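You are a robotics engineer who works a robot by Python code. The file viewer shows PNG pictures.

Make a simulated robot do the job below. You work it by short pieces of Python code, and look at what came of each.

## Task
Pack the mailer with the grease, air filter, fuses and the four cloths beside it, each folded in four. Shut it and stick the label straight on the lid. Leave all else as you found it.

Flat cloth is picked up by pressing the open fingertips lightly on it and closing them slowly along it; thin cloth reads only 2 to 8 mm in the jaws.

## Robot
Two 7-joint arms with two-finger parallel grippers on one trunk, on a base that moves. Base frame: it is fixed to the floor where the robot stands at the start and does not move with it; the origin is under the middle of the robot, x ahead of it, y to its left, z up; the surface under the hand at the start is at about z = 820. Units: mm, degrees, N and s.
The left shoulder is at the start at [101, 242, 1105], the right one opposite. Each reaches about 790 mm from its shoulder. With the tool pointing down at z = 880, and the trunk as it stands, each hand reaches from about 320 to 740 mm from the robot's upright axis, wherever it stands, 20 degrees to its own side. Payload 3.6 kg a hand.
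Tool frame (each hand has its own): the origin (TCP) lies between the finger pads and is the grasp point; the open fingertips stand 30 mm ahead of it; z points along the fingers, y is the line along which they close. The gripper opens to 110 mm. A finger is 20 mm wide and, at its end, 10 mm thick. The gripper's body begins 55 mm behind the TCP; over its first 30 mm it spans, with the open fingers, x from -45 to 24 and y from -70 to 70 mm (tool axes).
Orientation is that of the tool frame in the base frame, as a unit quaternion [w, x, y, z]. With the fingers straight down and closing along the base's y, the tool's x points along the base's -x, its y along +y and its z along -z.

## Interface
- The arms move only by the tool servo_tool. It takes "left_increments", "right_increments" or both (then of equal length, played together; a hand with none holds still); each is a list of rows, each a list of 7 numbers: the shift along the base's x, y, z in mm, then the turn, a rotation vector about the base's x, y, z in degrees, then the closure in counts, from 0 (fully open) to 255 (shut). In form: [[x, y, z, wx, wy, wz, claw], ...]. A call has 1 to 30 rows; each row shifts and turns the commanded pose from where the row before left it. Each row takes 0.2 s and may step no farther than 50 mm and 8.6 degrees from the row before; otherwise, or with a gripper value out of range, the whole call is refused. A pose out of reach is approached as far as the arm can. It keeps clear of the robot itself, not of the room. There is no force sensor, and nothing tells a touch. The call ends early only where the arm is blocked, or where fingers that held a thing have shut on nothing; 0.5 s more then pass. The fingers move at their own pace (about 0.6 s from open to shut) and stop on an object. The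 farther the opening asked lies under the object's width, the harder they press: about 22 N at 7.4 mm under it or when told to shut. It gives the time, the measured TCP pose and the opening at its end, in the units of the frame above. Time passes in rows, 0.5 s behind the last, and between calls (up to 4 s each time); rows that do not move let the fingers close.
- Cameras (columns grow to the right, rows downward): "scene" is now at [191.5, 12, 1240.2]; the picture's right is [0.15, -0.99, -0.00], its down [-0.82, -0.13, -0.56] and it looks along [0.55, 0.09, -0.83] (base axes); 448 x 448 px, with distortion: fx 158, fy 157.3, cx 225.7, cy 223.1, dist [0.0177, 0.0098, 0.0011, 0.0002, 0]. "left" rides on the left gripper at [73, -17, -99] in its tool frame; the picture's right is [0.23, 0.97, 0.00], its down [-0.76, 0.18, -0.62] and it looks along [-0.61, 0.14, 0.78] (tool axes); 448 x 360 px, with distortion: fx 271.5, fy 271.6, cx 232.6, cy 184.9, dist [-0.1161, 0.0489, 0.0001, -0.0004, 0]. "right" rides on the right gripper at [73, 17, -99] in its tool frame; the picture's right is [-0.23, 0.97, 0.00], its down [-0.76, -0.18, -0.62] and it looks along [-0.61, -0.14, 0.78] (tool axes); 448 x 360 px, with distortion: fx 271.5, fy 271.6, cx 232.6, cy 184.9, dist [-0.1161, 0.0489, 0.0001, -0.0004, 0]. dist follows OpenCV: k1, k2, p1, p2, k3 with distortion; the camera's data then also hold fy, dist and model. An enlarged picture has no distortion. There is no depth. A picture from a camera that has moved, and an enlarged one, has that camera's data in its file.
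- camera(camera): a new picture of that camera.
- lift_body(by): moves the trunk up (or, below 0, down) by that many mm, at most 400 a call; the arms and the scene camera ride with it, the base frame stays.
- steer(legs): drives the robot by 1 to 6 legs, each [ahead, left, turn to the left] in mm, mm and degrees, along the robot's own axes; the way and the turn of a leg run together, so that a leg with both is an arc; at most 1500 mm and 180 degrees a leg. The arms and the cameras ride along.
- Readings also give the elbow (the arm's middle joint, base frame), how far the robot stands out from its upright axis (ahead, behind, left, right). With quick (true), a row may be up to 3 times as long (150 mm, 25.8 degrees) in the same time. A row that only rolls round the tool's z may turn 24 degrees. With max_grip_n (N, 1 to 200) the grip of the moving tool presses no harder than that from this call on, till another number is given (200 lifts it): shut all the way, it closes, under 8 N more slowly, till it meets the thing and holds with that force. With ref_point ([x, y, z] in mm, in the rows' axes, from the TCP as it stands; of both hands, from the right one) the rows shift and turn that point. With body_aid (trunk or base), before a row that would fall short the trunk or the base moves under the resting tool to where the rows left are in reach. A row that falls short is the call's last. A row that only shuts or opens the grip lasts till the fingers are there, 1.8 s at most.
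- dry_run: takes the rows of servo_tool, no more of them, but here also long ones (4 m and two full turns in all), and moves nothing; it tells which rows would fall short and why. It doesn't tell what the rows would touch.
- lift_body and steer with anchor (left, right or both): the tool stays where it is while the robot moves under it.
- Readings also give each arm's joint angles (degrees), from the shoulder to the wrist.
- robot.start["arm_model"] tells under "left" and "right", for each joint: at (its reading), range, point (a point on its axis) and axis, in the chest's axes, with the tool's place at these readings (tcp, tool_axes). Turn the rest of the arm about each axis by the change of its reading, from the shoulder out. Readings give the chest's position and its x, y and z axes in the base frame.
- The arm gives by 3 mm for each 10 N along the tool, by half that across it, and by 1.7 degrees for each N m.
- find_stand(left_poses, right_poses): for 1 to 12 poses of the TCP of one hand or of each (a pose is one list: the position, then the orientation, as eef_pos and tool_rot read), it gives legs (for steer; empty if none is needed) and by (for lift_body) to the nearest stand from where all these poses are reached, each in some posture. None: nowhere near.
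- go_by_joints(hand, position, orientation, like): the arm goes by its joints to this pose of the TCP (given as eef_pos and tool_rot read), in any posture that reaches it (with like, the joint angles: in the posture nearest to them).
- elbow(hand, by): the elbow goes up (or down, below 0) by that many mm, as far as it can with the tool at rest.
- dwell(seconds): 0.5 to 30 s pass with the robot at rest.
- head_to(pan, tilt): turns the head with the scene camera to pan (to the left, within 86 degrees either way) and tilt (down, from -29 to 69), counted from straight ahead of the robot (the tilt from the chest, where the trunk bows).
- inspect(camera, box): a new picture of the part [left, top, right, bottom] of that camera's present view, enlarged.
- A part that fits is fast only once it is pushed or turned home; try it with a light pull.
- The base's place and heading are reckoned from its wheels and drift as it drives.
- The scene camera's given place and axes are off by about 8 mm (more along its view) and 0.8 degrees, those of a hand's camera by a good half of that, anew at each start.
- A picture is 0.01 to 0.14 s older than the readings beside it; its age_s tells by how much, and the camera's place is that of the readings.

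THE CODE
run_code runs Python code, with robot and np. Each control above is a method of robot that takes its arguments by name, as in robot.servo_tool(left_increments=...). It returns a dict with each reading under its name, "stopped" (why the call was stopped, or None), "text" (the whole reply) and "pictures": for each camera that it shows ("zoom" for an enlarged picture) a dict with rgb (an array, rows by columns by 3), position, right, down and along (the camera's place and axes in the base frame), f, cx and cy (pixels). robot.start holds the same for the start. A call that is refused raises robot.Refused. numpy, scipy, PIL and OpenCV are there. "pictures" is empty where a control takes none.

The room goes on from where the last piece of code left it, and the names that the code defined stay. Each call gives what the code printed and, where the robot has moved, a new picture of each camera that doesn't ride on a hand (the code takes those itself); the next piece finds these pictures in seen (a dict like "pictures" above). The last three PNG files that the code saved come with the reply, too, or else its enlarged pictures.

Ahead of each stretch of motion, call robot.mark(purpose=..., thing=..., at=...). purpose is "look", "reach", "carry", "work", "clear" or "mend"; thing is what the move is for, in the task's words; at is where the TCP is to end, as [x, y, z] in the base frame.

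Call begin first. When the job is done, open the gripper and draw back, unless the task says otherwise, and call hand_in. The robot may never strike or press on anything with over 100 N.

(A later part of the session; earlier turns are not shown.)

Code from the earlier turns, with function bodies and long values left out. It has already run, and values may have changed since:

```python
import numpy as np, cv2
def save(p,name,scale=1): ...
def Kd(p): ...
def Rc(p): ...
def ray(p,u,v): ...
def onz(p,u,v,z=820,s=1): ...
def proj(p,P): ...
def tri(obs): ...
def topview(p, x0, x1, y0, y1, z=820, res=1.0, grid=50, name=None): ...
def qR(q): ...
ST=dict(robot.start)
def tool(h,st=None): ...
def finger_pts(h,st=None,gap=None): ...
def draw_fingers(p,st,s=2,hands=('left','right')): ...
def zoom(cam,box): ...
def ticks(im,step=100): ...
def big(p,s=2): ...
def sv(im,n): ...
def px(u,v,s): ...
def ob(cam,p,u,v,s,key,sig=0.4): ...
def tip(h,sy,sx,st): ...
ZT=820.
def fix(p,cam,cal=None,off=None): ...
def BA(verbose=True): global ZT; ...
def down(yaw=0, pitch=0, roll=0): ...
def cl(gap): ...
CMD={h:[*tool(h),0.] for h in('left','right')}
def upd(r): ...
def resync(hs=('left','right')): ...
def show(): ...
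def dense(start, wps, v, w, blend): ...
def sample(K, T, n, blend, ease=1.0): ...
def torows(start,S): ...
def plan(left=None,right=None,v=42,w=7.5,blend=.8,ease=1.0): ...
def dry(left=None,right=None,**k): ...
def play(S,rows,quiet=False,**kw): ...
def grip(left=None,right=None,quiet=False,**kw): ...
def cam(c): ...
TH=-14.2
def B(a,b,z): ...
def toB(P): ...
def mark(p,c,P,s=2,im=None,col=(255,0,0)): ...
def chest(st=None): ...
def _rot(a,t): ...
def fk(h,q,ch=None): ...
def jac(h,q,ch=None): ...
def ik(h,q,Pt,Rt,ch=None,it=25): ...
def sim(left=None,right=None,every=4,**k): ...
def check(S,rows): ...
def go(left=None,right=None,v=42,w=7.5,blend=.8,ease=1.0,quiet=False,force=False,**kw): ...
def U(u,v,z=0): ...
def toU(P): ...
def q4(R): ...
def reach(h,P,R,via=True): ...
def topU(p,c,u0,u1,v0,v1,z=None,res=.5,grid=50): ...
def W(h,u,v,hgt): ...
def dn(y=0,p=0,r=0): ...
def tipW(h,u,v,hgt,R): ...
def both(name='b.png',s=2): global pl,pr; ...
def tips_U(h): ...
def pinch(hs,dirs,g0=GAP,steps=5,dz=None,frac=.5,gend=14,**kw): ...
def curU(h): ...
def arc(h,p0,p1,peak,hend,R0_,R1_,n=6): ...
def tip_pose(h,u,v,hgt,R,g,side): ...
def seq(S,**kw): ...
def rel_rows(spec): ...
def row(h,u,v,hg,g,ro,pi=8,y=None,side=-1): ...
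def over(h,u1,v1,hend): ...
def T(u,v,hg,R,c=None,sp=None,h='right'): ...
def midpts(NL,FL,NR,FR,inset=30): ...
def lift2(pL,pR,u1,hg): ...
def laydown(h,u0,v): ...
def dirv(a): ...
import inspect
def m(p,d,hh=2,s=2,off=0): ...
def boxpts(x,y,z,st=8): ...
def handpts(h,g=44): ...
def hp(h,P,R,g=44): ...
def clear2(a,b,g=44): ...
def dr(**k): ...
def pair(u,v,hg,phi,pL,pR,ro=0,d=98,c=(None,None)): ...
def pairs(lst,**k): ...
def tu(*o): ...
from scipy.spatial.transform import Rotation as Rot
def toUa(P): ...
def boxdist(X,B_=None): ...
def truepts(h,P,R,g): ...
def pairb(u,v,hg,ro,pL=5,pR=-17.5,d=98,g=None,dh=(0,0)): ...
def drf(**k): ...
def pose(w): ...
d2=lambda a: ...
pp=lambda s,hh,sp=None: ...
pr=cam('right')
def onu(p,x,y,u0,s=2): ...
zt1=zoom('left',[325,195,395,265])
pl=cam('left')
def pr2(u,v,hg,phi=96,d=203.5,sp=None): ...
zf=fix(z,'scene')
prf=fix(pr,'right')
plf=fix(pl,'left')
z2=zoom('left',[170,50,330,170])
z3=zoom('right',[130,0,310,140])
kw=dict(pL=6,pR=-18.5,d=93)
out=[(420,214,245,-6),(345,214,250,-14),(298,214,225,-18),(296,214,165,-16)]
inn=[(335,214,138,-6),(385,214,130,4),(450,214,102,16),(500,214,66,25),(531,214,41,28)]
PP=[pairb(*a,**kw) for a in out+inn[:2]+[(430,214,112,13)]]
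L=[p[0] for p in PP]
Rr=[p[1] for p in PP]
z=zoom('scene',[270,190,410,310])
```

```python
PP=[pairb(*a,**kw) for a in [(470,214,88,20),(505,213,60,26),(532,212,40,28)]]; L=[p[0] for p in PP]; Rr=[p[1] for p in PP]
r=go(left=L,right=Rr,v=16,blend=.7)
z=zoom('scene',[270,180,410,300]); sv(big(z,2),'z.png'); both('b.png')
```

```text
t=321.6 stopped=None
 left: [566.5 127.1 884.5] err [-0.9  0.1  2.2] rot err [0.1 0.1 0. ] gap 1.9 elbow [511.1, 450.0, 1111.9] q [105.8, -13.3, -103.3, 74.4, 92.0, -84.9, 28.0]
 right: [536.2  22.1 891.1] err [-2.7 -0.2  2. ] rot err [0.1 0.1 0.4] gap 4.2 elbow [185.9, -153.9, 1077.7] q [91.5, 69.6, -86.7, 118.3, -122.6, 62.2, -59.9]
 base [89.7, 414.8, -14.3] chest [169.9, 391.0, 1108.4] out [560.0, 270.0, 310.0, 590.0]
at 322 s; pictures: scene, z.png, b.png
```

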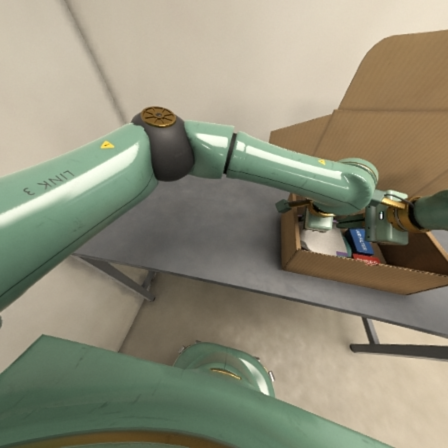

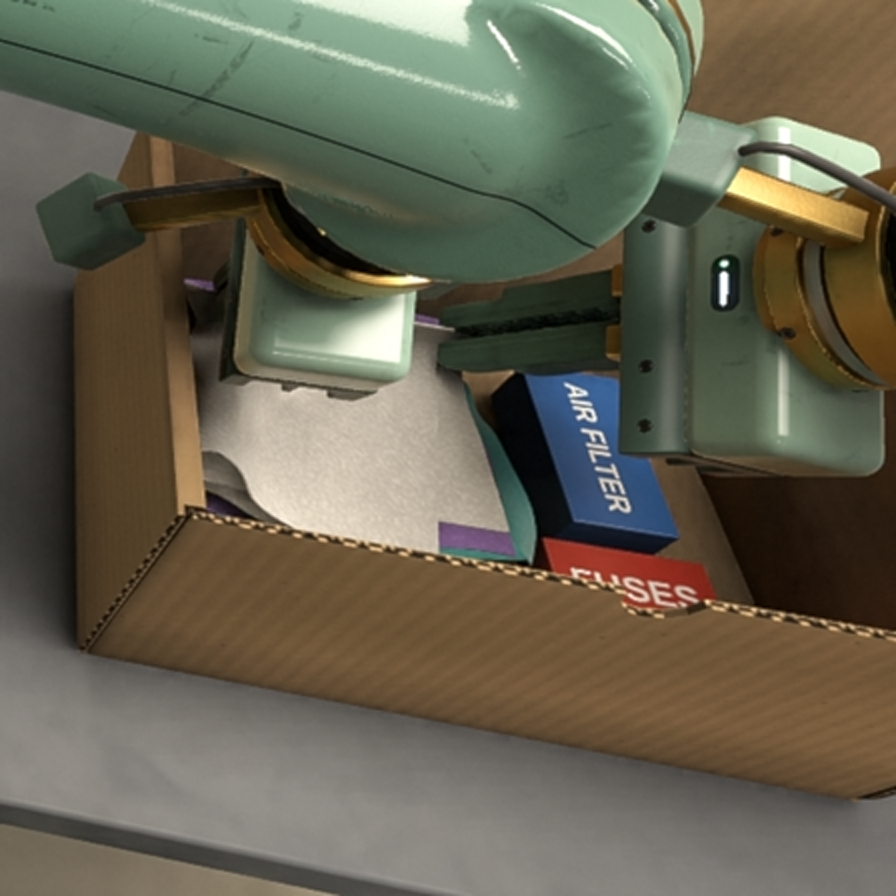

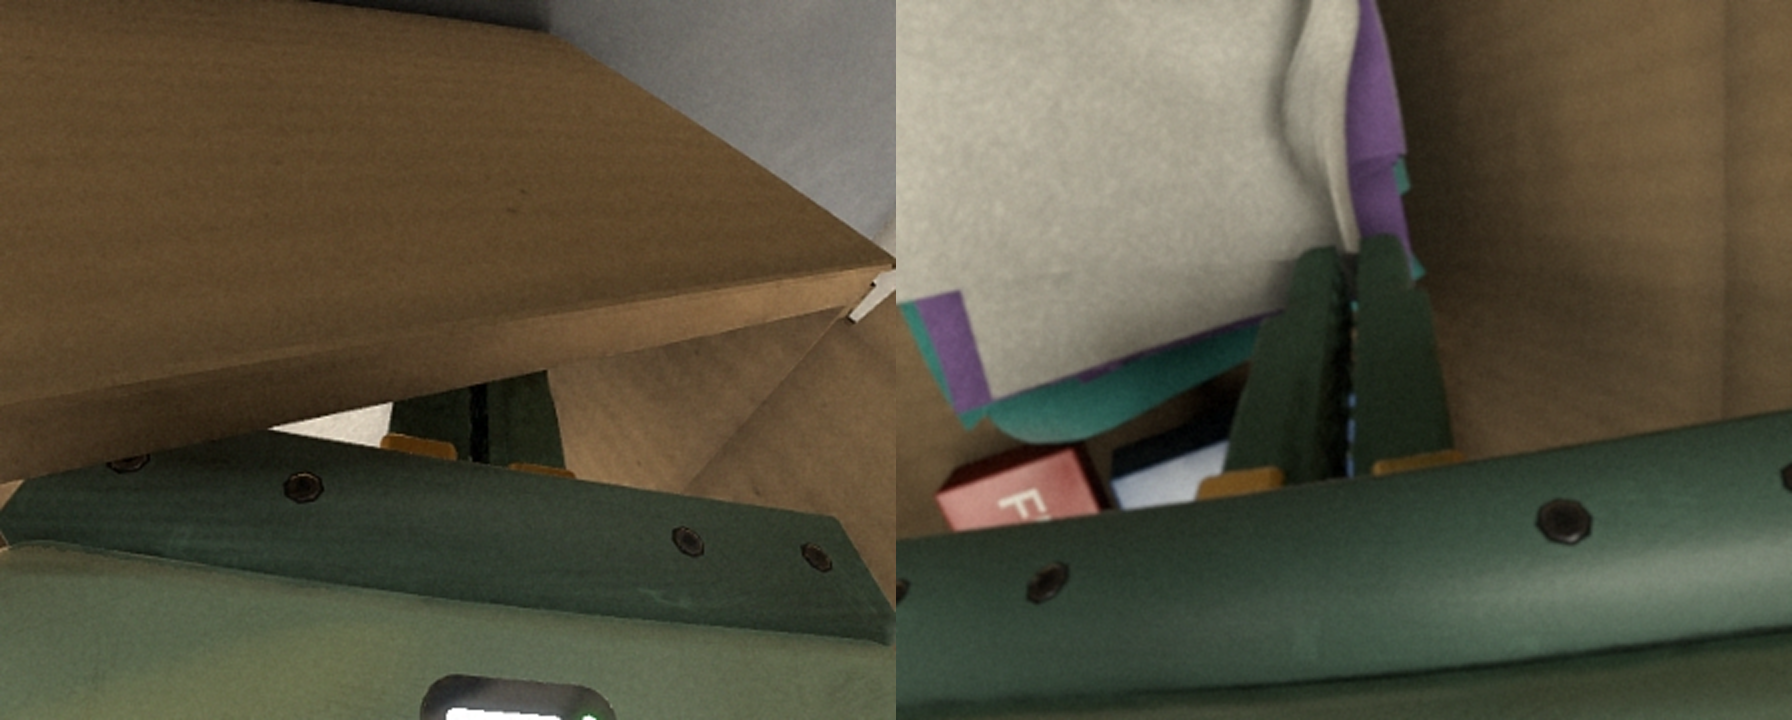

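```python
robot.mark(purpose='clear',thing='white cloth',at=[float(x) for x in pairb(465,230,172,0)[0][0]])
S={'left':[],'right':[]}
for a in [(532,212,37,28,12),(532,212,36,28,18),(532,212,36,28,18),(529,212,44,28,18),(521,212,63,27,18),(507,213,92,22,18),(492,215,120,15,18),(477,220,148,7,18),(467,226,166,2,18),(465,230,172,0,18)]:
    l_,r_=pairb(*a[:4],g=a[4],**kw); S['left'].append(l_); S['right'].append(r_)
r=seq(S)
z=zoom('scene',[270,180,400,290]); sv(big(z,2),'z.png'); both('b.png')
```

```text
t=324.7 stopped=None
 left: [ 527.9  155.1 1020.5] err [-0.3 -0.4  2.7] rot err [-0.1 -0.  -0.2] gap 17.8 elbow [508.8, 461.9, 1177.0] q [116.8, -11.1, -87.8, 64.5, 138.6, -108.6, 21.5]
 right: [ 496.6   49.4 1025.3] err [-2.5 -1.6  0.9] rot err [0.1 0.2 0. ] gap 18.1 elbow [233.1, -140.1, 1139.9] q [113.6, 60.5, -84.5, 107.4, -102.2, 107.4, -75.2]
 base [89.6, 414.8, -14.3] chest [169.8, 391.0, 1108.7] out [540.0, 270.0, 300.0, 570.0]
at 325 s; pictures: scene, z.png, b.png
```

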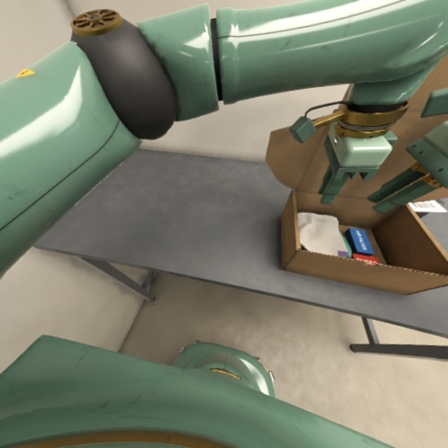

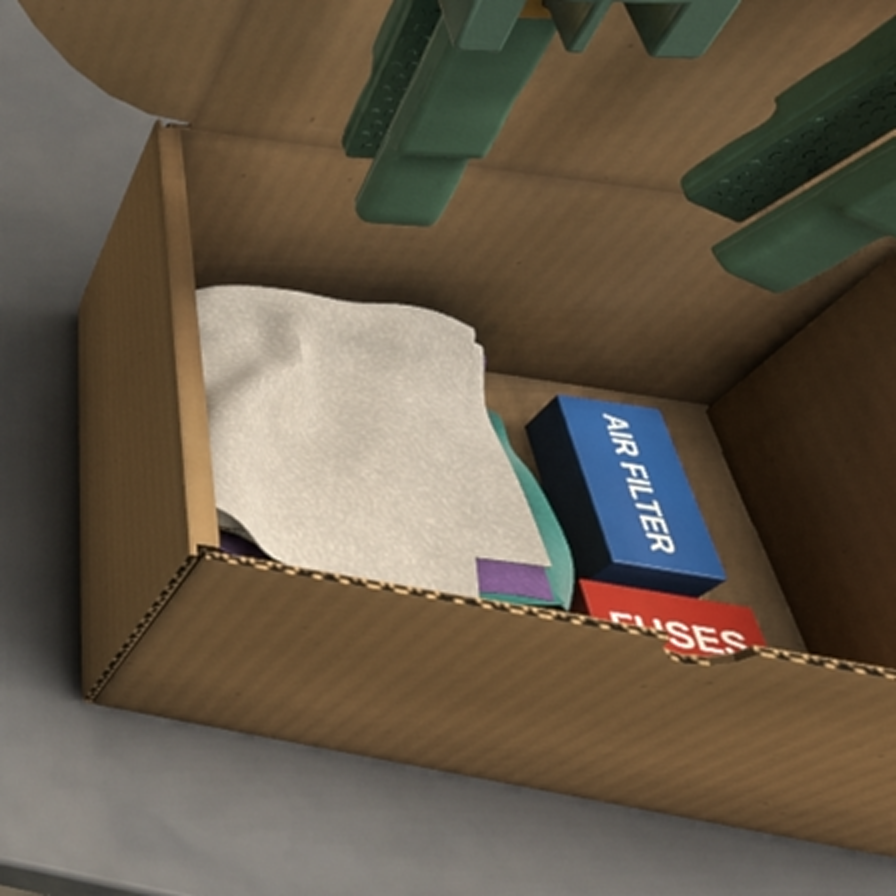

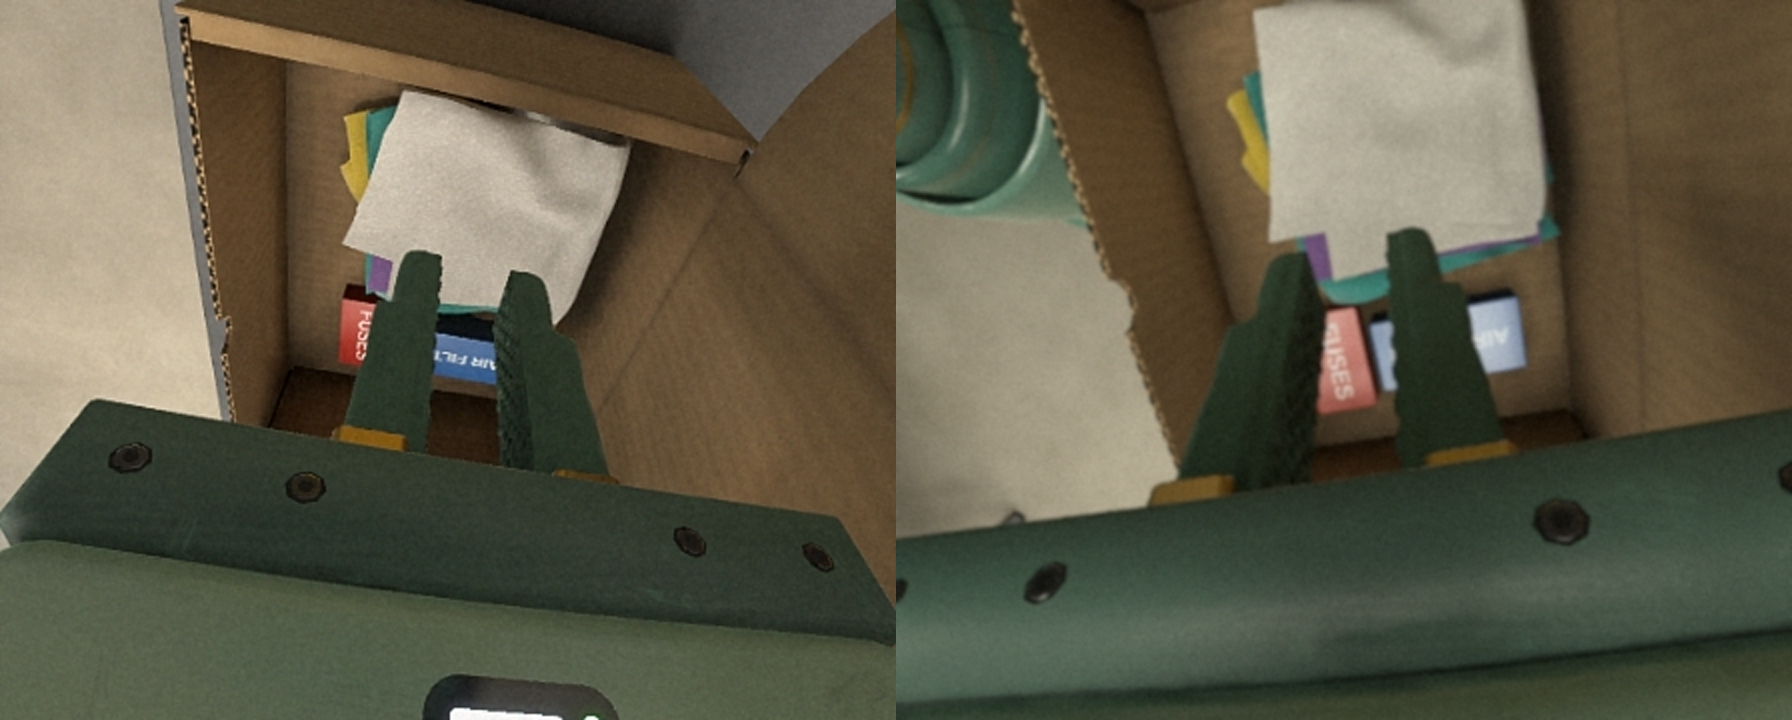

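```python
from scipy.optimize import least_squares
ztf=fix(zt1,'left')
top=[(308,378),(330,330),(400,293),(470,285),(540,295),(569,330),(545,375),(480,408),(400,420),(335,407)]
bot=[(288,285),(320,243),(400,208),(460,203),(520,222)]
def res(x):
    u,v,rr,H=x; o=[]
    for p_ in top: o.append(np.linalg.norm(toU(onz(ztf,*p_,ZT+H,2))[:2]-[u,v])-rr)
    for p_ in bot: o.append(np.linalg.norm(toU(onz(ztf,*p_,ZT,2))[:2]-[u,v])-rr)
    return o
s=least_squares(res,[680,130,27,22]); print(s.x.round(1),np.round(s.fun,1)); print(toU(np.array(ztf['position'])))
print('dispenser corner',toU(onz(ztf,408,478,ZT,2)).round(0),toU(onz(ztf,310,488,ZT,2)).round(0))
for P in [(593,-144,819),(585,-259,819),(557,-162,897),(553,-237,897),(666,-245,897)]: print(toU(np.array(P,float)).round(0))
print(robot.start['arm_model']['right']['range']); print(np.round(robot.start['arm_model']['right']['point']))
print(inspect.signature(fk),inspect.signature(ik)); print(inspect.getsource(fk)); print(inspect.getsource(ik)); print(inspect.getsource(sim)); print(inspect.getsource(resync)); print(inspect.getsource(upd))
```

```text
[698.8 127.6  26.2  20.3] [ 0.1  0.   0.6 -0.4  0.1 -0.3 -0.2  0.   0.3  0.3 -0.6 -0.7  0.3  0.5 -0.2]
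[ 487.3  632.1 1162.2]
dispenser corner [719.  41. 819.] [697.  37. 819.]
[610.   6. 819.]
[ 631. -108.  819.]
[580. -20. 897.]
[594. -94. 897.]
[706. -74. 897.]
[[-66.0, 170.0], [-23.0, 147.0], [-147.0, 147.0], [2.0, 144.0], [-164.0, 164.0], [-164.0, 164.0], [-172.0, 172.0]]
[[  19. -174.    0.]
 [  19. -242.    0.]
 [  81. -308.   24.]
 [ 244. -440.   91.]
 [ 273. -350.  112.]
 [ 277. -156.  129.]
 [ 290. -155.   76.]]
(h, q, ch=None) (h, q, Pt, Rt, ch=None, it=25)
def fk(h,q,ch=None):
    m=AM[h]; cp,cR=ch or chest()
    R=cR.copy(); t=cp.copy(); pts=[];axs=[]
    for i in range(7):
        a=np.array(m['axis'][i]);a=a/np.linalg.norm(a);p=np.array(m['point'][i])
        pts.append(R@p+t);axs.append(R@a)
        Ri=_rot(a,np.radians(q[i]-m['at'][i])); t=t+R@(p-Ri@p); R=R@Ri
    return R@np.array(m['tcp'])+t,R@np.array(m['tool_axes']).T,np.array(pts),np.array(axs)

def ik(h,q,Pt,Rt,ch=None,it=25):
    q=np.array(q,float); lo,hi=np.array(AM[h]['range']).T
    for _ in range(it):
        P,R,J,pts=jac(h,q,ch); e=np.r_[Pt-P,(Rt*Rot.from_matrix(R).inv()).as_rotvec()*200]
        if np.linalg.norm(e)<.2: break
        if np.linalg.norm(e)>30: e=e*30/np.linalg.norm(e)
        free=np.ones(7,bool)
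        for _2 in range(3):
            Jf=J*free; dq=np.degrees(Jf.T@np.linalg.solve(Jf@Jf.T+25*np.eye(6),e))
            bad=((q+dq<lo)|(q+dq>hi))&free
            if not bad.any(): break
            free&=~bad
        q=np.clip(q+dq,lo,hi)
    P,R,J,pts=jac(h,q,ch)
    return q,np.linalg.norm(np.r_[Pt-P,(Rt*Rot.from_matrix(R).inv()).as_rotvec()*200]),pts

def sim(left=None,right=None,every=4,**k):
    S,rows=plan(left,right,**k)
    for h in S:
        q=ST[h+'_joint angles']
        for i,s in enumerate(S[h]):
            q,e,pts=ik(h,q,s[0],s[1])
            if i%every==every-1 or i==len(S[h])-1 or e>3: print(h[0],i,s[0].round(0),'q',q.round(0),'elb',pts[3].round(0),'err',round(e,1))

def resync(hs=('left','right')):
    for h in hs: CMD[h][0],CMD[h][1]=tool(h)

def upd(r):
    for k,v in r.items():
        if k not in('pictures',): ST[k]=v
at 325 s; pictures: none, as the robot has not moved
```

```python
robot.mark(purpose='look',thing='grease',at=[float(x) for x in CMD['right'][0]])
r=robot.head_to(pan=-35,tilt=45); upd(r)
p=cam('scene'); sv(big(p,2),'s.png'); print(r['text'][:600])
```

```text
t: 326.3
left_eef_pos: [527.9, 155.1, 1020.4]
left_tool_rot: [0.033, 0.789, 0.612, -0.042]
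left_finger_gap: 17.8
left_joint angles: [116.8, -11.1, -87.8, 64.5, 138.6, -108.6, 21.5]
left_elbow: [508.8, 461.9, 1177.0]
right_eef_pos: [496.6, 50.2, 1025.6]
right_tool_rot: [-0.101, 0.779, 0.606, 0.126]
right_finger_gap: 18.1
right_joint angles: [113.6, 60.5, -84.5, 107.5, -102.2, 107.4, -75.1]
right_elbow: [233.1, -140.1, 1139.9]
trunk travel left (down, up): [-222.0, 541.0]
robot x, y, heading: [89.6, 414.8, -14.3]
stands out: [540.0, 270.0, 300.0, 570.0]
chest position: [169.8, 391.0, 1108.7]
che
at 326 s; pictures: scene, s.png
```

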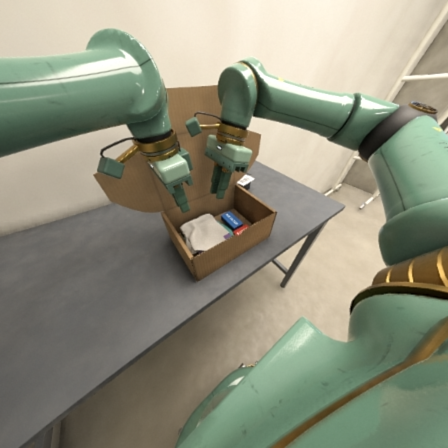

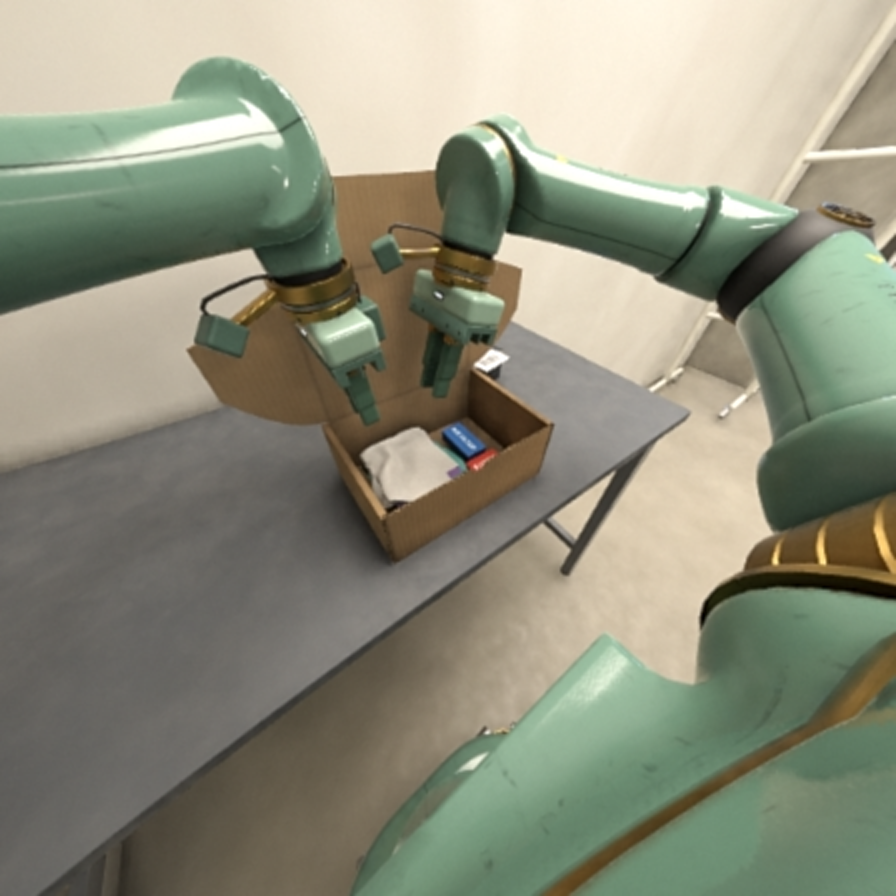

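```python
pf=fix(p,'scene')
for nm,(x,y,zz) in dict(foot=(566,573,0),corner=(690,414,819),rack1=(722,416,0),rack2=(648,390,0),boxFR=(538,472,819),boxFL=(395,560,819)).items(): print(nm,toU(onz(pf,x,y,zz,2)).round(0))
print('wing tips',onu(pf,521,268,568),onu(pf,518,305,568),onu(pf,187,351,566),onu(pf,222,402,566),onu(pf,275,420,566),onu(pf,322,424,566),'flap top',onu(pf,385,173,570))
cp0,cR0=chest(); print(cp0,cR0.round(3)); print(ST['robot x, y, heading'])
def chest_at(u,v,hd,dz=0):
    b=np.array(ST['robot x, y, heading'],float); cp,cR=chest()
    Q=Rot.from_euler('z',TH+hd-b[2],degrees=True).as_matrix()
    return Q@(cp-np.array([b[0],b[1],0]))+np.array([*U(u,v)[:2],dz]),Q@cR
OBS=[((372,566),(39,319),(0,112)),((563,578),(45,313),(0,303)),((563,585),(52,306),(303,412)),((563,572),(313,415),(150,300)),((563,572),(-58,45),(160,300)),((563,572),(0,45),(115,160)),((575,745),(-110,42),(0,80)),((880,900),(-1000,1000),(0,900))]
def segd(a,b,rad,O=OBS):
    X=toUa(np.linspace(a,b,14)); d=boxdist(X,O); return d[0]-rad,d[1]
def armclear(h,q,ch,O=OBS,g=70):
    P,R,pts,ax=fk(h,q,ch)
    X=truepts(h,P,Rot.from_matrix(R),g); hd=boxdist(X,O)
    return dict(hand=hd[:2],fore=segd(pts[3],pts[5],55,O),upper=segd(pts[1],pts[3],65,O),elb=toUa(pts[3])[0].round(0))
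def ikfar(h,q,P,R,ch):
    for _ in range(6):
        q,e,pts=ik(h,q,P,R,ch)
        if e<.5: break
    return q,e
q0=np.array(ST['right_joint angles'])
for (bu,bv,hd) in [(0,-100,45),(20,-60,45),(20,-100,30),(20,-140,45),(20,-100,55),(20,-40,35)]:
    ch=chest_at(bu,bv,hd)
    for th,az in [(10,70),(20,70),(30,70),(20,50),(30,50)]:
        for camside in (0,1):
            R=dn(az,th) if camside==0 else dn(az-180,-th)
            if camside==0: continue
            q=q0
            for w in [T(420,-150,200,dn(az-180,-th)),T(620,-130,150,R),T(699,60,120,R),T(699,128,8,R)]:
                q,e=ikfar('right',q,w[0],w[1],ch)
            c=armclear('right',q,ch)
            print((bu,bv,hd),(th,az),'e',round(e),q.round(0),{k:(np.round(v,0).tolist()) for k,v in c.items()})
```

```text
foot [ 342. -307.    0.]
corner [ 310. -335.  819.]
rack1 [  463. -1819.     0.]
rack2 [  866. -1713.    -0.]
boxFR [376.  36. 819.]
boxFL [376. 314. 819.]
wing tips [568. -49. 261.] [568. -55. 203.] [566. 410. 259.] [566. 410. 195.] [566. 370. 148.] [566. 317. 115.] flap top [570. 168. 384.]
[ 169.8  391.  1108.7] [[ 0.9  0.2  0.2]
 [-0.2  1.  -0.1]
 [-0.2  0.   1. ]]
[89.6, 414.8, -14.3]
(0, -100, 45) (10, 70) e 0 [  72.   35.  -41.   68. -164.  118.  -47.] {'hand': [22.0, 6.0], 'fore': [-37.0, 4.0], 'upper': [30.0, 4.0], 'elb': [531.0, -148.0, 169.0]}
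(0, -100, 45) (20, 70) e 0 [-55. 139.  38.  78. -73.  45. -16.] {'hand': [7.0, 6.0], 'fore': [-21.0, 4.0], 'upper': [60.0, 4.0], 'elb': [549.0, -168.0, 357.0]}
(0, -100, 45) (30, 70) e 0 [-54. 133.  38.  86. -78.  32.  -7.] {'hand': [0.0, 6.0], 'fore': [-11.0, 4.0], 'upper': [88.0, 4.0], 'elb': [552.0, -202.0, 351.0]}
(0, -100, 45) (20, 50) e 0 [  66.   41.  -40.   82. -162.  106.  -15.] {'hand': [0.0, 1.0], 'fore': [-39.0, 4.0], 'upper': [49.0, 6.0], 'elb': [528.0, -186.0, 152.0]}
(0, -100, 45) (30, 50) e 0 [  59.   45.  -38.   92. -160.   94.   -5.] {'hand': [0.0, 1.0], 'fore': [-41.0, 4.0], 'upper': [71.0, 6.0], 'elb': [521.0, -220.0, 138.0]}
(20, -60, 45) (10, 70) e 0 [  66.   43.  -39.   82. -161.  120.  -44.] {'hand': [22.0, 6.0], 'fore': [-24.0, 4.0], 'upper': [30.0, 6.0], 'elb': [552.0, -158.0, 159.0]}
(20, -60, 45) (20, 70) e 0 [  61.   50.  -38.   90. -149.  103.  -33.] {'hand': [7.0, 6.0], 'fore': [-14.0, 4.0], 'upper': [56.0, 6.0], 'elb': [548.0, -199.0, 157.0]}
(20, -60, 45) (30, 70) e 0 [  74.   64.  -66.   97. -125.   69.  -13.] {'hand': [0.0, 6.0], 'fore': [-1.0, 4.0], 'upper': [119.0, 4.0], 'elb': [558.0, -248.0, 216.0]}
(20, -60, 45) (20, 50) e 0 [  64.   51.  -45.   94. -154.  102.   -7.] {'hand': [0.0, 1.0], 'fore': [-24.0, 4.0], 'upper': [62.0, 6.0], 'elb': [553.0, -200.0, 167.0]}
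(20, -60, 45) (30, 50) e 0 [  69.   61.  -60.  102. -145.   79.   12.] {'hand': [0.0, 1.0], 'fore': [-26.0, 4.0], 'upper': [112.0, 4.0], 'elb': [556.0, -239.0, 200.0]}
(20, -100, 30) (10, 70) e 0 [  89.   12.  -68.   45. -143.  101.  -42.] {'hand': [22.0, 6.0], 'fore': [-47.0, 4.0], 'upper': [34.0, 4.0], 'elb': [514.0, -144.0, 222.0]}
(20, -100, 30) (20, 70) e 0 [  77.   17.  -49.   61. -157.  101.  -41.] {'hand': [7.0, 6.0], 'fore': [-37.0, 4.0], 'upper': [66.0, 6.0], 'elb': [510.0, -180.0, 170.0]}
(20, -100, 30) (30, 70) e 0 [  71.   22.  -46.   72. -152.   90.  -35.] {'hand': [0.0, 6.0], 'fore': [-24.0, 4.0], 'upper': [77.0, 6.0], 'elb': [507.0, -216.0, 145.0]}
(20, -100, 30) (20, 50) e 0 [  77.   16.  -51.   65. -164.  102.  -17.] {'hand': [0.0, 1.0], 'fore': [-48.0, 4.0], 'upper': [64.0, 6.0], 'elb': [508.0, -179.0, 166.0]}
(20, -100, 30) (30, 50) e 0 [  71.   22.  -50.   77. -164.   93.   -9.] {'hand': [0.0, 1.0], 'fore': [-47.0, 4.0], 'upper': [74.0, 6.0], 'elb': [505.0, -213.0, 141.0]}
(20, -140, 45) (10, 70) e 0 [  75.   30.  -44.   65. -164.  116.  -43.] {'hand': [22.0, 6.0], 'fore': [-28.0, 4.0], 'upper': [36.0, 4.0], 'elb': [545.0, -157.0, 173.0]}
(20, -140, 45) (20, 70) e 0 [  70.   37.  -45.   77. -153.  102.  -32.] {'hand': [7.0, 6.0], 'fore': [-13.0, 4.0], 'upper': [60.0, 6.0], 'elb': [550.0, -201.0, 162.0]}
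(20, -140, 45) (30, 70) e 0 [-56. 139.  38.  85. -80.  31.   1.] {'hand': [0.0, 6.0], 'fore': [-3.0, 4.0], 'upper': [94.0, 4.0], 'elb': [569.0, -207.0, 354.0]}
(20, -140, 45) (20, 50) e 0 [  69.   36.  -45.   80. -164.  106.  -11.] {'hand': [0.0, 1.0], 'fore': [-29.0, 4.0], 'upper': [51.0, 6.0], 'elb': [546.0, -194.0, 155.0]}
(20, -140, 45) (30, 50) e 0 [  72.   45.  -58.   90. -153.   86.    8.] {'hand': [0.0, 1.0], 'fore': [-26.0, 4.0], 'upper': [96.0, 6.0], 'elb': [559.0, -238.0, 175.0]}
(20, -100, 55) (10, 70) e 0 [  66.   59.  -46.   86. -145.  109.  -31.] {'hand': [22.0, 6.0], 'fore': [-6.0, 4.0], 'upper': [52.0, 4.0], 'elb': [578.0, -177.0, 192.0]}
(20, -100, 55) (20, 70) e 0 [  74.   69.  -64.   94. -126.   82.  -15.] {'hand': [7.0, 6.0], 'fore': [4.0, 4.0], 'upper': [90.0, 4.0], 'elb': [581.0, -220.0, 230.0]}
(20, -100, 55) (30, 70) e 0 [ 104.   76. -106.  101. -113.   53.   -1.] {'hand': [0.0, 6.0], 'fore': [6.0, 4.0], 'upper': [110.0, 4.0], 'elb': [580.0, -245.0, 279.0]}
(20, -100, 55) (20, 50) e 0 [  76.   69.  -68.   98. -136.   85.   10.] {'hand': [0.0, 1.0], 'fore': [-8.0, 4.0], 'upper': [84.0, 4.0], 'elb': [583.0, -213.0, 233.0]}
(20, -100, 55) (30, 50) e 0 [  96.   75.  -97.  106. -134.   64.   28.] {'hand': [0.0, 1.0], 'fore': [-17.0, 4.0], 'upper': [103.0, 4.0], 'elb': [582.0, -237.0, 269.0]}
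(20, -40, 35) (10, 70) e 7 [-63. 146.  54.  75. -88.  65. -20.] {'hand': [18.0, 6.0], 'fore': [-25.0, 4.0], 'upper': [40.0, 4.0], 'elb': [552.0, -157.0, 334.0]}
(20, -40, 35) (20, 70) e 0 [-56. 146.  41.  81. -73.  45. -16.] {'hand': [7.0, 6.0], 'fore': [-22.0, 4.0], 'upper': [59.0, 4.0], 'elb': [548.0, -166.0, 360.0]}
(20, -40, 35) (30, 70) e 0 [-52. 144.  32.  89. -65.  25. -13.] {'hand': [0.0, 6.0], 'fore': [-18.0, 4.0], 'upper': [80.0, 4.0], 'elb': [545.0, -182.0, 373.0]}
(20, -40, 35) (20, 50) e 0 [  67.   34.  -44.   85. -164.  108.  -17.] {'hand': [0.0, 1.0], 'fore': [-42.0, 4.0], 'upper': [44.0, 6.0], 'elb': [524.0, -182.0, 145.0]}
(20, -40, 35) (30, 50) e 0 [ -52.  145.   35.   94. -105.   31.   41.] {'hand': [0.0, 1.0], 'fore': [-38.0, 4.0], 'upper': [76.0, 4.0], 'elb': [544.0, -176.0, 375.0]}
at 326 s; pictures: none, as the robot has not moved
```

```python
def evalstand(bu,bv,hd,th,az,dz=0,elbz=None):
    ch=chest_at(bu,bv,hd,dz); R=dn(az-180,-th)
    # seed: a posture with the elbow out and level
    q=np.array([95,70,-85,110,-110,95,-40.])
    ws=[T(470,-170,200,dn(az-180,-th)),T(600,-160,170,R),T(690,-80,150,R),T(700,40,130,R),T(699,115,80,R),T(699,128,8,R)]
    worst=1e9; out=[]
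    for w in ws:
        q,e=ikfar('right',q,w[0],w[1],ch); c=armclear('right',q,ch)
        out.append((round(e),int(c['hand'][0]),int(c['fore'][0]),int(c['upper'][0])))
    return out,q.round(0),c['elb']
for (bu,bv,hd) in [(10,-100,60),(10,-150,60),(10,-100,70),(10,-150,70),(10,-200,70),(10,-150,80),(10,-220,60)]:
    for th,az in [(5,90),(12,90),(12,105)]:
        print((bu,bv,hd),(th,az),*evalstand(bu,bv,hd,th,az))
```

```text
(10, -100, 60) (5, 90) [(0, 68, 150, 199), (0, 32, 102, 199), (0, 61, 80, 173), (0, 49, 26, 98), (0, 52, 0, 43), (0, 35, -6, 33)] [  78.   68.  -65.   82. -130.  103.  -50.] [ 582. -159.  236.]
(10, -100, 60) (12, 90) [(0, 80, 166, 199), (0, 43, 121, 199), (0, 63, 93, 185), (0, 47, 35, 117), (0, 52, 9, 67), (0, 23, 3, 56)] [  82.   73.  -74.   86. -118.   89.  -45.] [ 581. -184.  252.]
(10, -100, 60) (12, 105) [(0, 91, 160, 199), (0, 37, 122, 199), (0, 67, 98, 180), (0, 47, 40, 112), (0, 50, 11, 61), (0, 19, 6, 51)] [  80.   72.  -70.   82. -117.   92.  -64.] [ 581. -177.  246.]
(10, -150, 60) (5, 90) [(3, 66, 149, 234), (0, 32, 102, 234), (0, 61, 83, 189), (0, 49, 30, 106), (0, 52, 0, 45), (0, 35, -8, 33)] [  78.   58.  -60.   73. -138.  109.  -54.] [ 578. -157.  219.]
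(10, -150, 60) (12, 90) [(7, 77, 165, 234), (0, 43, 121, 234), (0, 63, 96, 203), (0, 47, 39, 127), (0, 52, 11, 70), (0, 23, 3, 61)] [  76.   62.  -60.   78. -129.   97.  -48.] [ 580. -184.  222.]
(10, -150, 60) (12, 105) [(0, 91, 160, 234), (0, 37, 122, 234), (0, 67, 102, 198), (0, 47, 46, 124), (0, 50, 14, 67), (0, 19, 7, 55)] [  82.   62.  -69.   74. -122.   96.  -65.] [ 582. -178.  235.]
(10, -100, 70) (5, 90) [(39, 50, 120, 171), (0, 32, 102, 171), (0, 61, 72, 155), (0, 49, 18, 87), (0, 52, -2, 38), (0, 35, -7, 25)] [ 105.   87. -101.   89. -115.   90.  -45.] [ 581. -154.  281.]
(10, -100, 70) (12, 90) [(41, 54, 132, 171), (0, 43, 121, 171), (0, 63, 86, 164), (0, 47, 26, 103), (0, 52, 3, 59), (0, 23, 0, 46)] [ 114.   92. -111.   92. -110.   81.  -44.] [ 575. -177.  279.]
(10, -100, 70) (12, 105) [(54, 43, 116, 171), (0, 37, 122, 171), (0, 67, 91, 161), (0, 47, 31, 98), (0, 50, 6, 53), (0, 19, 2, 40)] [ 108.   90. -105.   89. -106.   83.  -63.] [ 577. -171.  280.]
(10, -150, 70) (5, 90) [(0, 68, 150, 201), (0, 32, 102, 201), (0, 61, 81, 175), (0, 49, 28, 100), (0, 52, 3, 46), (0, 35, -2, 34)] [  80.   78.  -72.   82. -122.   96.  -46.] [ 586. -159.  258.]
(10, -150, 70) (12, 90) [(0, 80, 166, 201), (0, 43, 121, 201), (0, 63, 91, 181), (0, 47, 36, 117), (0, 52, 11, 69), (0, 23, 5, 54)] [ 105.   83. -103.   86. -108.   80.  -41.] [ 585. -181.  281.]
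(10, -150, 70) (12, 105) [(0, 91, 160, 201), (0, 37, 122, 201), (0, 67, 97, 177), (0, 47, 41, 112), (0, 50, 13, 63), (0, 19, 9, 49)] [ 103.   82. -100.   82. -105.   83.  -60.] [ 586. -175.  280.]
(10, -200, 70) (5, 90) [(3, 66, 149, 236), (0, 32, 102, 236), (0, 61, 84, 192), (0, 49, 32, 109), (0, 52, 3, 48), (0, 35, -5, 36)] [  77.   68.  -62.   73. -131.  104.  -50.] [ 583. -159.  235.]
(10, -200, 70) (12, 90) [(7, 77, 165, 236), (0, 43, 121, 236), (0, 63, 96, 205), (0, 47, 42, 131), (0, 52, 13, 75), (0, 23, 7, 63)] [  79.   73.  -68.   78. -119.   90.  -44.] [ 586. -186.  248.]
(10, -200, 70) (12, 105) [(0, 91, 160, 236), (0, 37, 122, 236), (0, 67, 103, 200), (0, 47, 47, 126), (0, 50, 16, 69), (0, 19, 10, 57)] [  82.   72.  -72.   74. -116.   91.  -62.] [ 586. -179.  250.]
(10, -150, 80) (5, 90) [(73, 34, 105, 175), (0, 32, 102, 175), (0, 61, 69, 152), (0, 49, 13, 80), (0, 52, -7, 36), (0, 35, -11, 27)] [ 135.   98. -127.   87. -121.   96.  -49.] [ 575. -154.  261.]
(10, -150, 80) (12, 90) [(77, 34, 111, 175), (0, 43, 121, 175), (0, 63, 79, 150), (0, 48, 16, 81), (0, 52, -9, 40), (0, 23, -15, 42)] [ 169.  113. -141.   90. -143.  111.  -60.] [ 554. -167.  179.]
(10, -150, 80) (12, 105) [(91, 26, 101, 175), (0, 37, 122, 175), (0, 67, 84, 150), (0, 48, 23, 81), (0, 50, -2, 42), (0, 19, -8, 39)] [ 166.  110. -142.   87. -135.  108.  -75.] [ 561. -165.  197.]
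(10, -220, 60) (5, 90) [(0, 68, 150, 266), (0, 32, 102, 266), (0, 61, 86, 212), (0, 49, 34, 117), (0, 52, -7, 42), (0, 35, -19, 27)] [  88.   44.  -71.   55. -135.  105.  -55.] [ 564. -150.  233.]
(10, -220, 60) (12, 90) [(8, 74, 162, 282), (0, 43, 121, 278), (0, 63, 97, 228), (0, 47, 40, 134), (0, 52, 4, 64), (0, 23, -7, 52)] [  77.   47.  -52.   62. -142.  104.  -55.] [ 565. -176.  202.]
(10, -220, 60) (12, 105) [(0, 91, 160, 277), (0, 37, 122, 273), (0, 67, 104, 224), (0, 47, 49, 136), (0, 50, 9, 64), (0, 19, 0, 49)] [  87.   49.  -71.   58. -124.   97.  -68.] [ 571. -173.  233.]
at 326 s; pictures: none, as the robot has not moved
```

```python
def baseU():
    b=np.array(ST['robot x, y, heading'],float); return np.r_[toU(np.array([b[0],b[1],0]))[:2],b[2]-TH]
def arcleg(u,v,hd):
    b=baseU(); d=np.array([u,v])-b[:2]; a=np.radians(b[2]); d=np.array([[np.cos(a),np.sin(a)],[-np.sin(a),np.cos(a)]])@d
    t=np.radians(hd-b[2])
    V=np.eye(2) if abs(t)<1e-3 else np.array([[np.sin(t),-(1-np.cos(t))],[1-np.cos(t),np.sin(t)]])/t
    return [*map(float,np.linalg.solve(V,d).round(1)),float(round(hd-b[2],1))]
print(baseU(),arcleg(10,-100,60))
b=baseU()
L=[T(445,400,190,dn(-80,3),cl(18),h='left'),T(b[0]+420,b[1]+190,200,dn(-60),cl(18),h='left')]
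Rr=[T(380,110,200,dn(-78,-10),cl(10)),T(b[0]+235,b[1]-440,215,dn(-60),255)]
sim(left=L,right=Rr); print(drf(left=L,right=Rr))
```

```text
[-14.9 424.1  -0.1] [-251.5, -488.6, 60.1]
l 3 [ 531.  286. 1036.] q [ 123.   12.  -91.   95.  144. -107.   38.] elb [ 541.  585. 1210.] err 0.2
l 7 [ 541.  444. 1044.] q [ 130.   40.  -96.  117.  149. -109.   47.] elb [ 517.  734. 1219.] err 0.0
l 9 [ 544.  496. 1046.] q [ 133.   49.  -99.  121.  151. -113.   48.] elb [ 495.  781. 1213.] err 0.0
r 3 [ 389.    5. 1053.] q [ 126.   76.  -88.  122. -109.  127.  -97.] elb [ 147. -158. 1146.] err 0.0
r 7 [ 253.  -52. 1065.] q [  90.  105.  -44.  134. -117.  143. -136.] elb [  -2. -131. 1138.] err 0.0
r 9 [ 207.  -71. 1069.] q [  91.  118.  -45.  135. -115.  141. -150.] elb [ -60.  -95. 1150.] err 0.0
every row is in reach
at 326 s; pictures: scene
```

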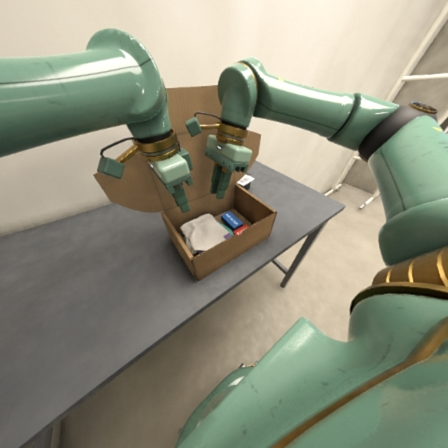

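```python
Rr=[T(380,110,200,dn(-120,-10),cl(10)),T(b[0]+235,b[1]-440,215,dn(-215),255)]
S_,rows_=plan(L,Rr,42,7.5,.8,1.0); print(min(clear2(a,c,18) for a,c in zip(S_['left'],S_['right'])), min(boxdist(truepts('right',a[0],a[1],10))[0] for a in S_['right']))
sim(right=Rr)
robot.mark(purpose='reach',thing='grease',at=[float(x) for x in W('right',699,128,8)])
r=go(left=L,right=Rr,v=42,w=8.4)
leg=arcleg(10,-100,60)
r=robot.steer(legs=[leg]); upd(r); resync(); print(r['stopped'],baseU(),tips_U('right'),tips_U('left')); print(r['text'][-700:])
p=cam('scene'); sv(big(p,2),'s.png'); both('b.png')
```

```text
22.739394577547046 37.6
r 3 [ 410.   16. 1048.] q [ 121.   75.  -83.  124. -109.  118.  -53.] elb [ 154. -158. 1141.] err 0.1
r 7 [ 343.  -12. 1058.] q [ 126.   86.  -81.  132. -115.  131.  -33.] elb [  92. -158. 1127.] err 0.0
r 11 [ 285.  -37. 1062.] q [ 129.   96.  -78.  135. -125.  148.  -21.] elb [  43. -149. 1108.] err 0.0
r 15 [ 227.  -63. 1067.] q [ 114.  107.  -61.  136. -135.  163.  -13.] elb [ -16. -127. 1106.] err 0.0
r 17 [ 207.  -71. 1069.] q [ 108.  112.  -56.  135. -135.  163.   -9.] elb [ -38. -114. 1112.] err 0.1
t=330.1 stopped=None
 left: [ 544.1  496.5 1047.7] err [-0.4  0.1  1.7] rot err [-0.1  0.4 -0.3] gap 17.8 elbow [494.1, 782.0, 1215.0] q [133.5, 49.1, -99.0, 120.8, 151.4, -112.5, 47.4]
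 right: [ 204.8  -72.3 1070.3] err [-2.6 -1.3  1.3] rot err [-0.1  0.  -0.1] gap 0.0 elbow [-50.0, -105.1, 1126.1] q [101.3, 114.3, -50.7, 135.1, -126.0, 153.8, -2.7]
 base [89.7, 414.8, -14.3] chest [169.7, 391.1, 1108.6] out [480.0, 270.0, 520.0, 610.0]
None [  19.6 -105.9   62.4] [[ 518.  -104.4 1036.9]
 [ 518.  -104.4 1036.9]] [[  41.1  344.8 1021. ]
 [  40.4  362.6 1020.8]]
 333.6, 1047.5]
left_tool_rot: [0.0, 0.105, 0.995, -0.004]
left_finger_gap: 17.8
left_joint angles: [133.5, 49.1, -99.0, 120.8, 151.4, -112.5, 47.4]
left_elbow: [-148.1, 419.9, 1215.0]
right_eef_pos: [474.4, -229.9, 1069.9]
right_tool_rot: [0.0, 0.993, 0.117, 0.0]
right_finger_gap: 0.0
right_joint angles: [101.6, 114.4, -50.9, 135.2, -125.9, 153.7, -2.7]
right_elbow: [386.0, -470.8, 1126.0]
trunk travel left (down, up): [-222.0, 541.0]
robot x, y, heading: [-7.0, -107.5, 48.2]
stands out: [480.0, 300.0, 520.0, 610.0]
chest position: [47.9, -47.2, 1108.5]
chest axes: [[0.6517, 0.7237, -0.227], [-0.7431, 0.6692, -0.0001], [0.1518, 0.1688, 0.9739]]
head pan, tilt: [-35.0, 45.0]
cut short: leg 1
at 334 s; pictures: scene, s.png, b.png
```

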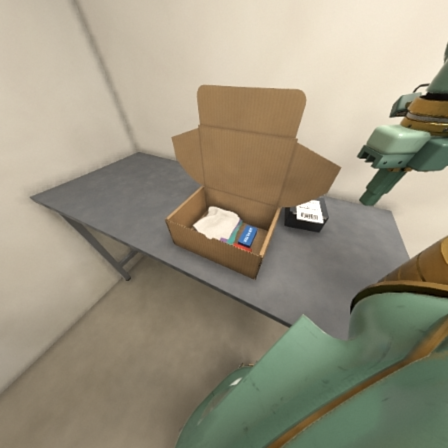

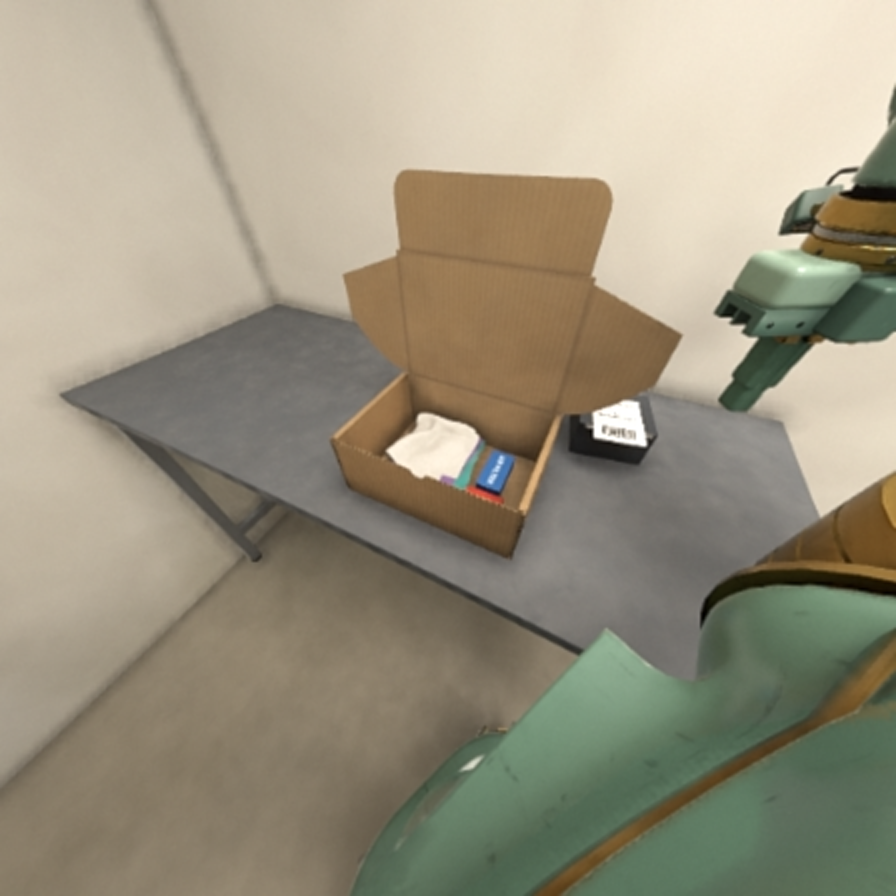

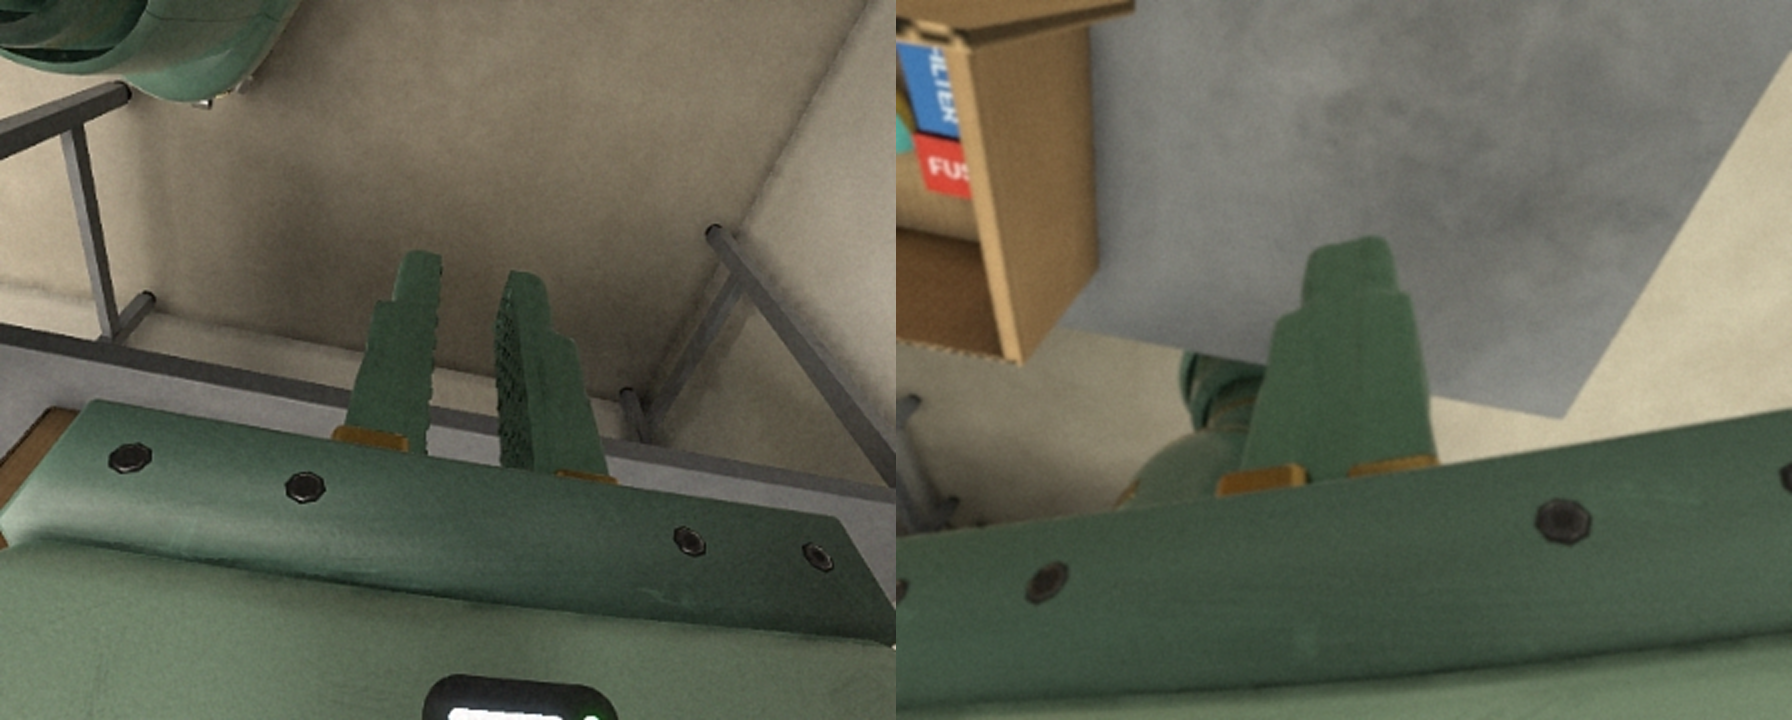

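```python
print(r['text'][:300]); print('...'); print([l for l in r['text'].split('\n') if 'short' in l or 'bump' in l or 'stop' in l]); print({k:v for k,v in r.items() if k not in ('text','pictures') and not k.startswith(('left','right'))})
z=zoom('scene',[160,75,350,290]); sv(big(z,3),'z.png')
```

```text
t: 334.3
left_eef_pos: [127.4, 333.6, 1047.5]
left_tool_rot: [0.0, 0.105, 0.995, -0.004]
left_finger_gap: 17.8
left_joint angles: [133.5, 49.1, -99.0, 120.8, 151.4, -112.5, 47.4]
left_elbow: [-148.1, 419.9, 1215.0]
right_eef_pos: [474.4, -229.9, 1069.9]
right_tool_rot: [0.0, 0.993, 0.117, 0.0]
right
...
['cut short: leg 1']
{'stopped': None, 't': 334.3, 'trunk travel left (down, up)': [-222.0, 541.0], 'robot x, y, heading': [-7.0, -107.5, 48.2], 'stands out': [480.0, 300.0, 520.0, 610.0], 'chest position': [47.9, -47.2, 1108.5], 'chest axes': [[0.6517, 0.7237, -0.227], [-0.7431, 0.6692, -0.0001], [0.1518, 0.1688, 0.9739]], 'head pan, tilt': [-35.0, 45.0], 'cut short': 'leg 1'}
at 334 s; pictures: z.png
```

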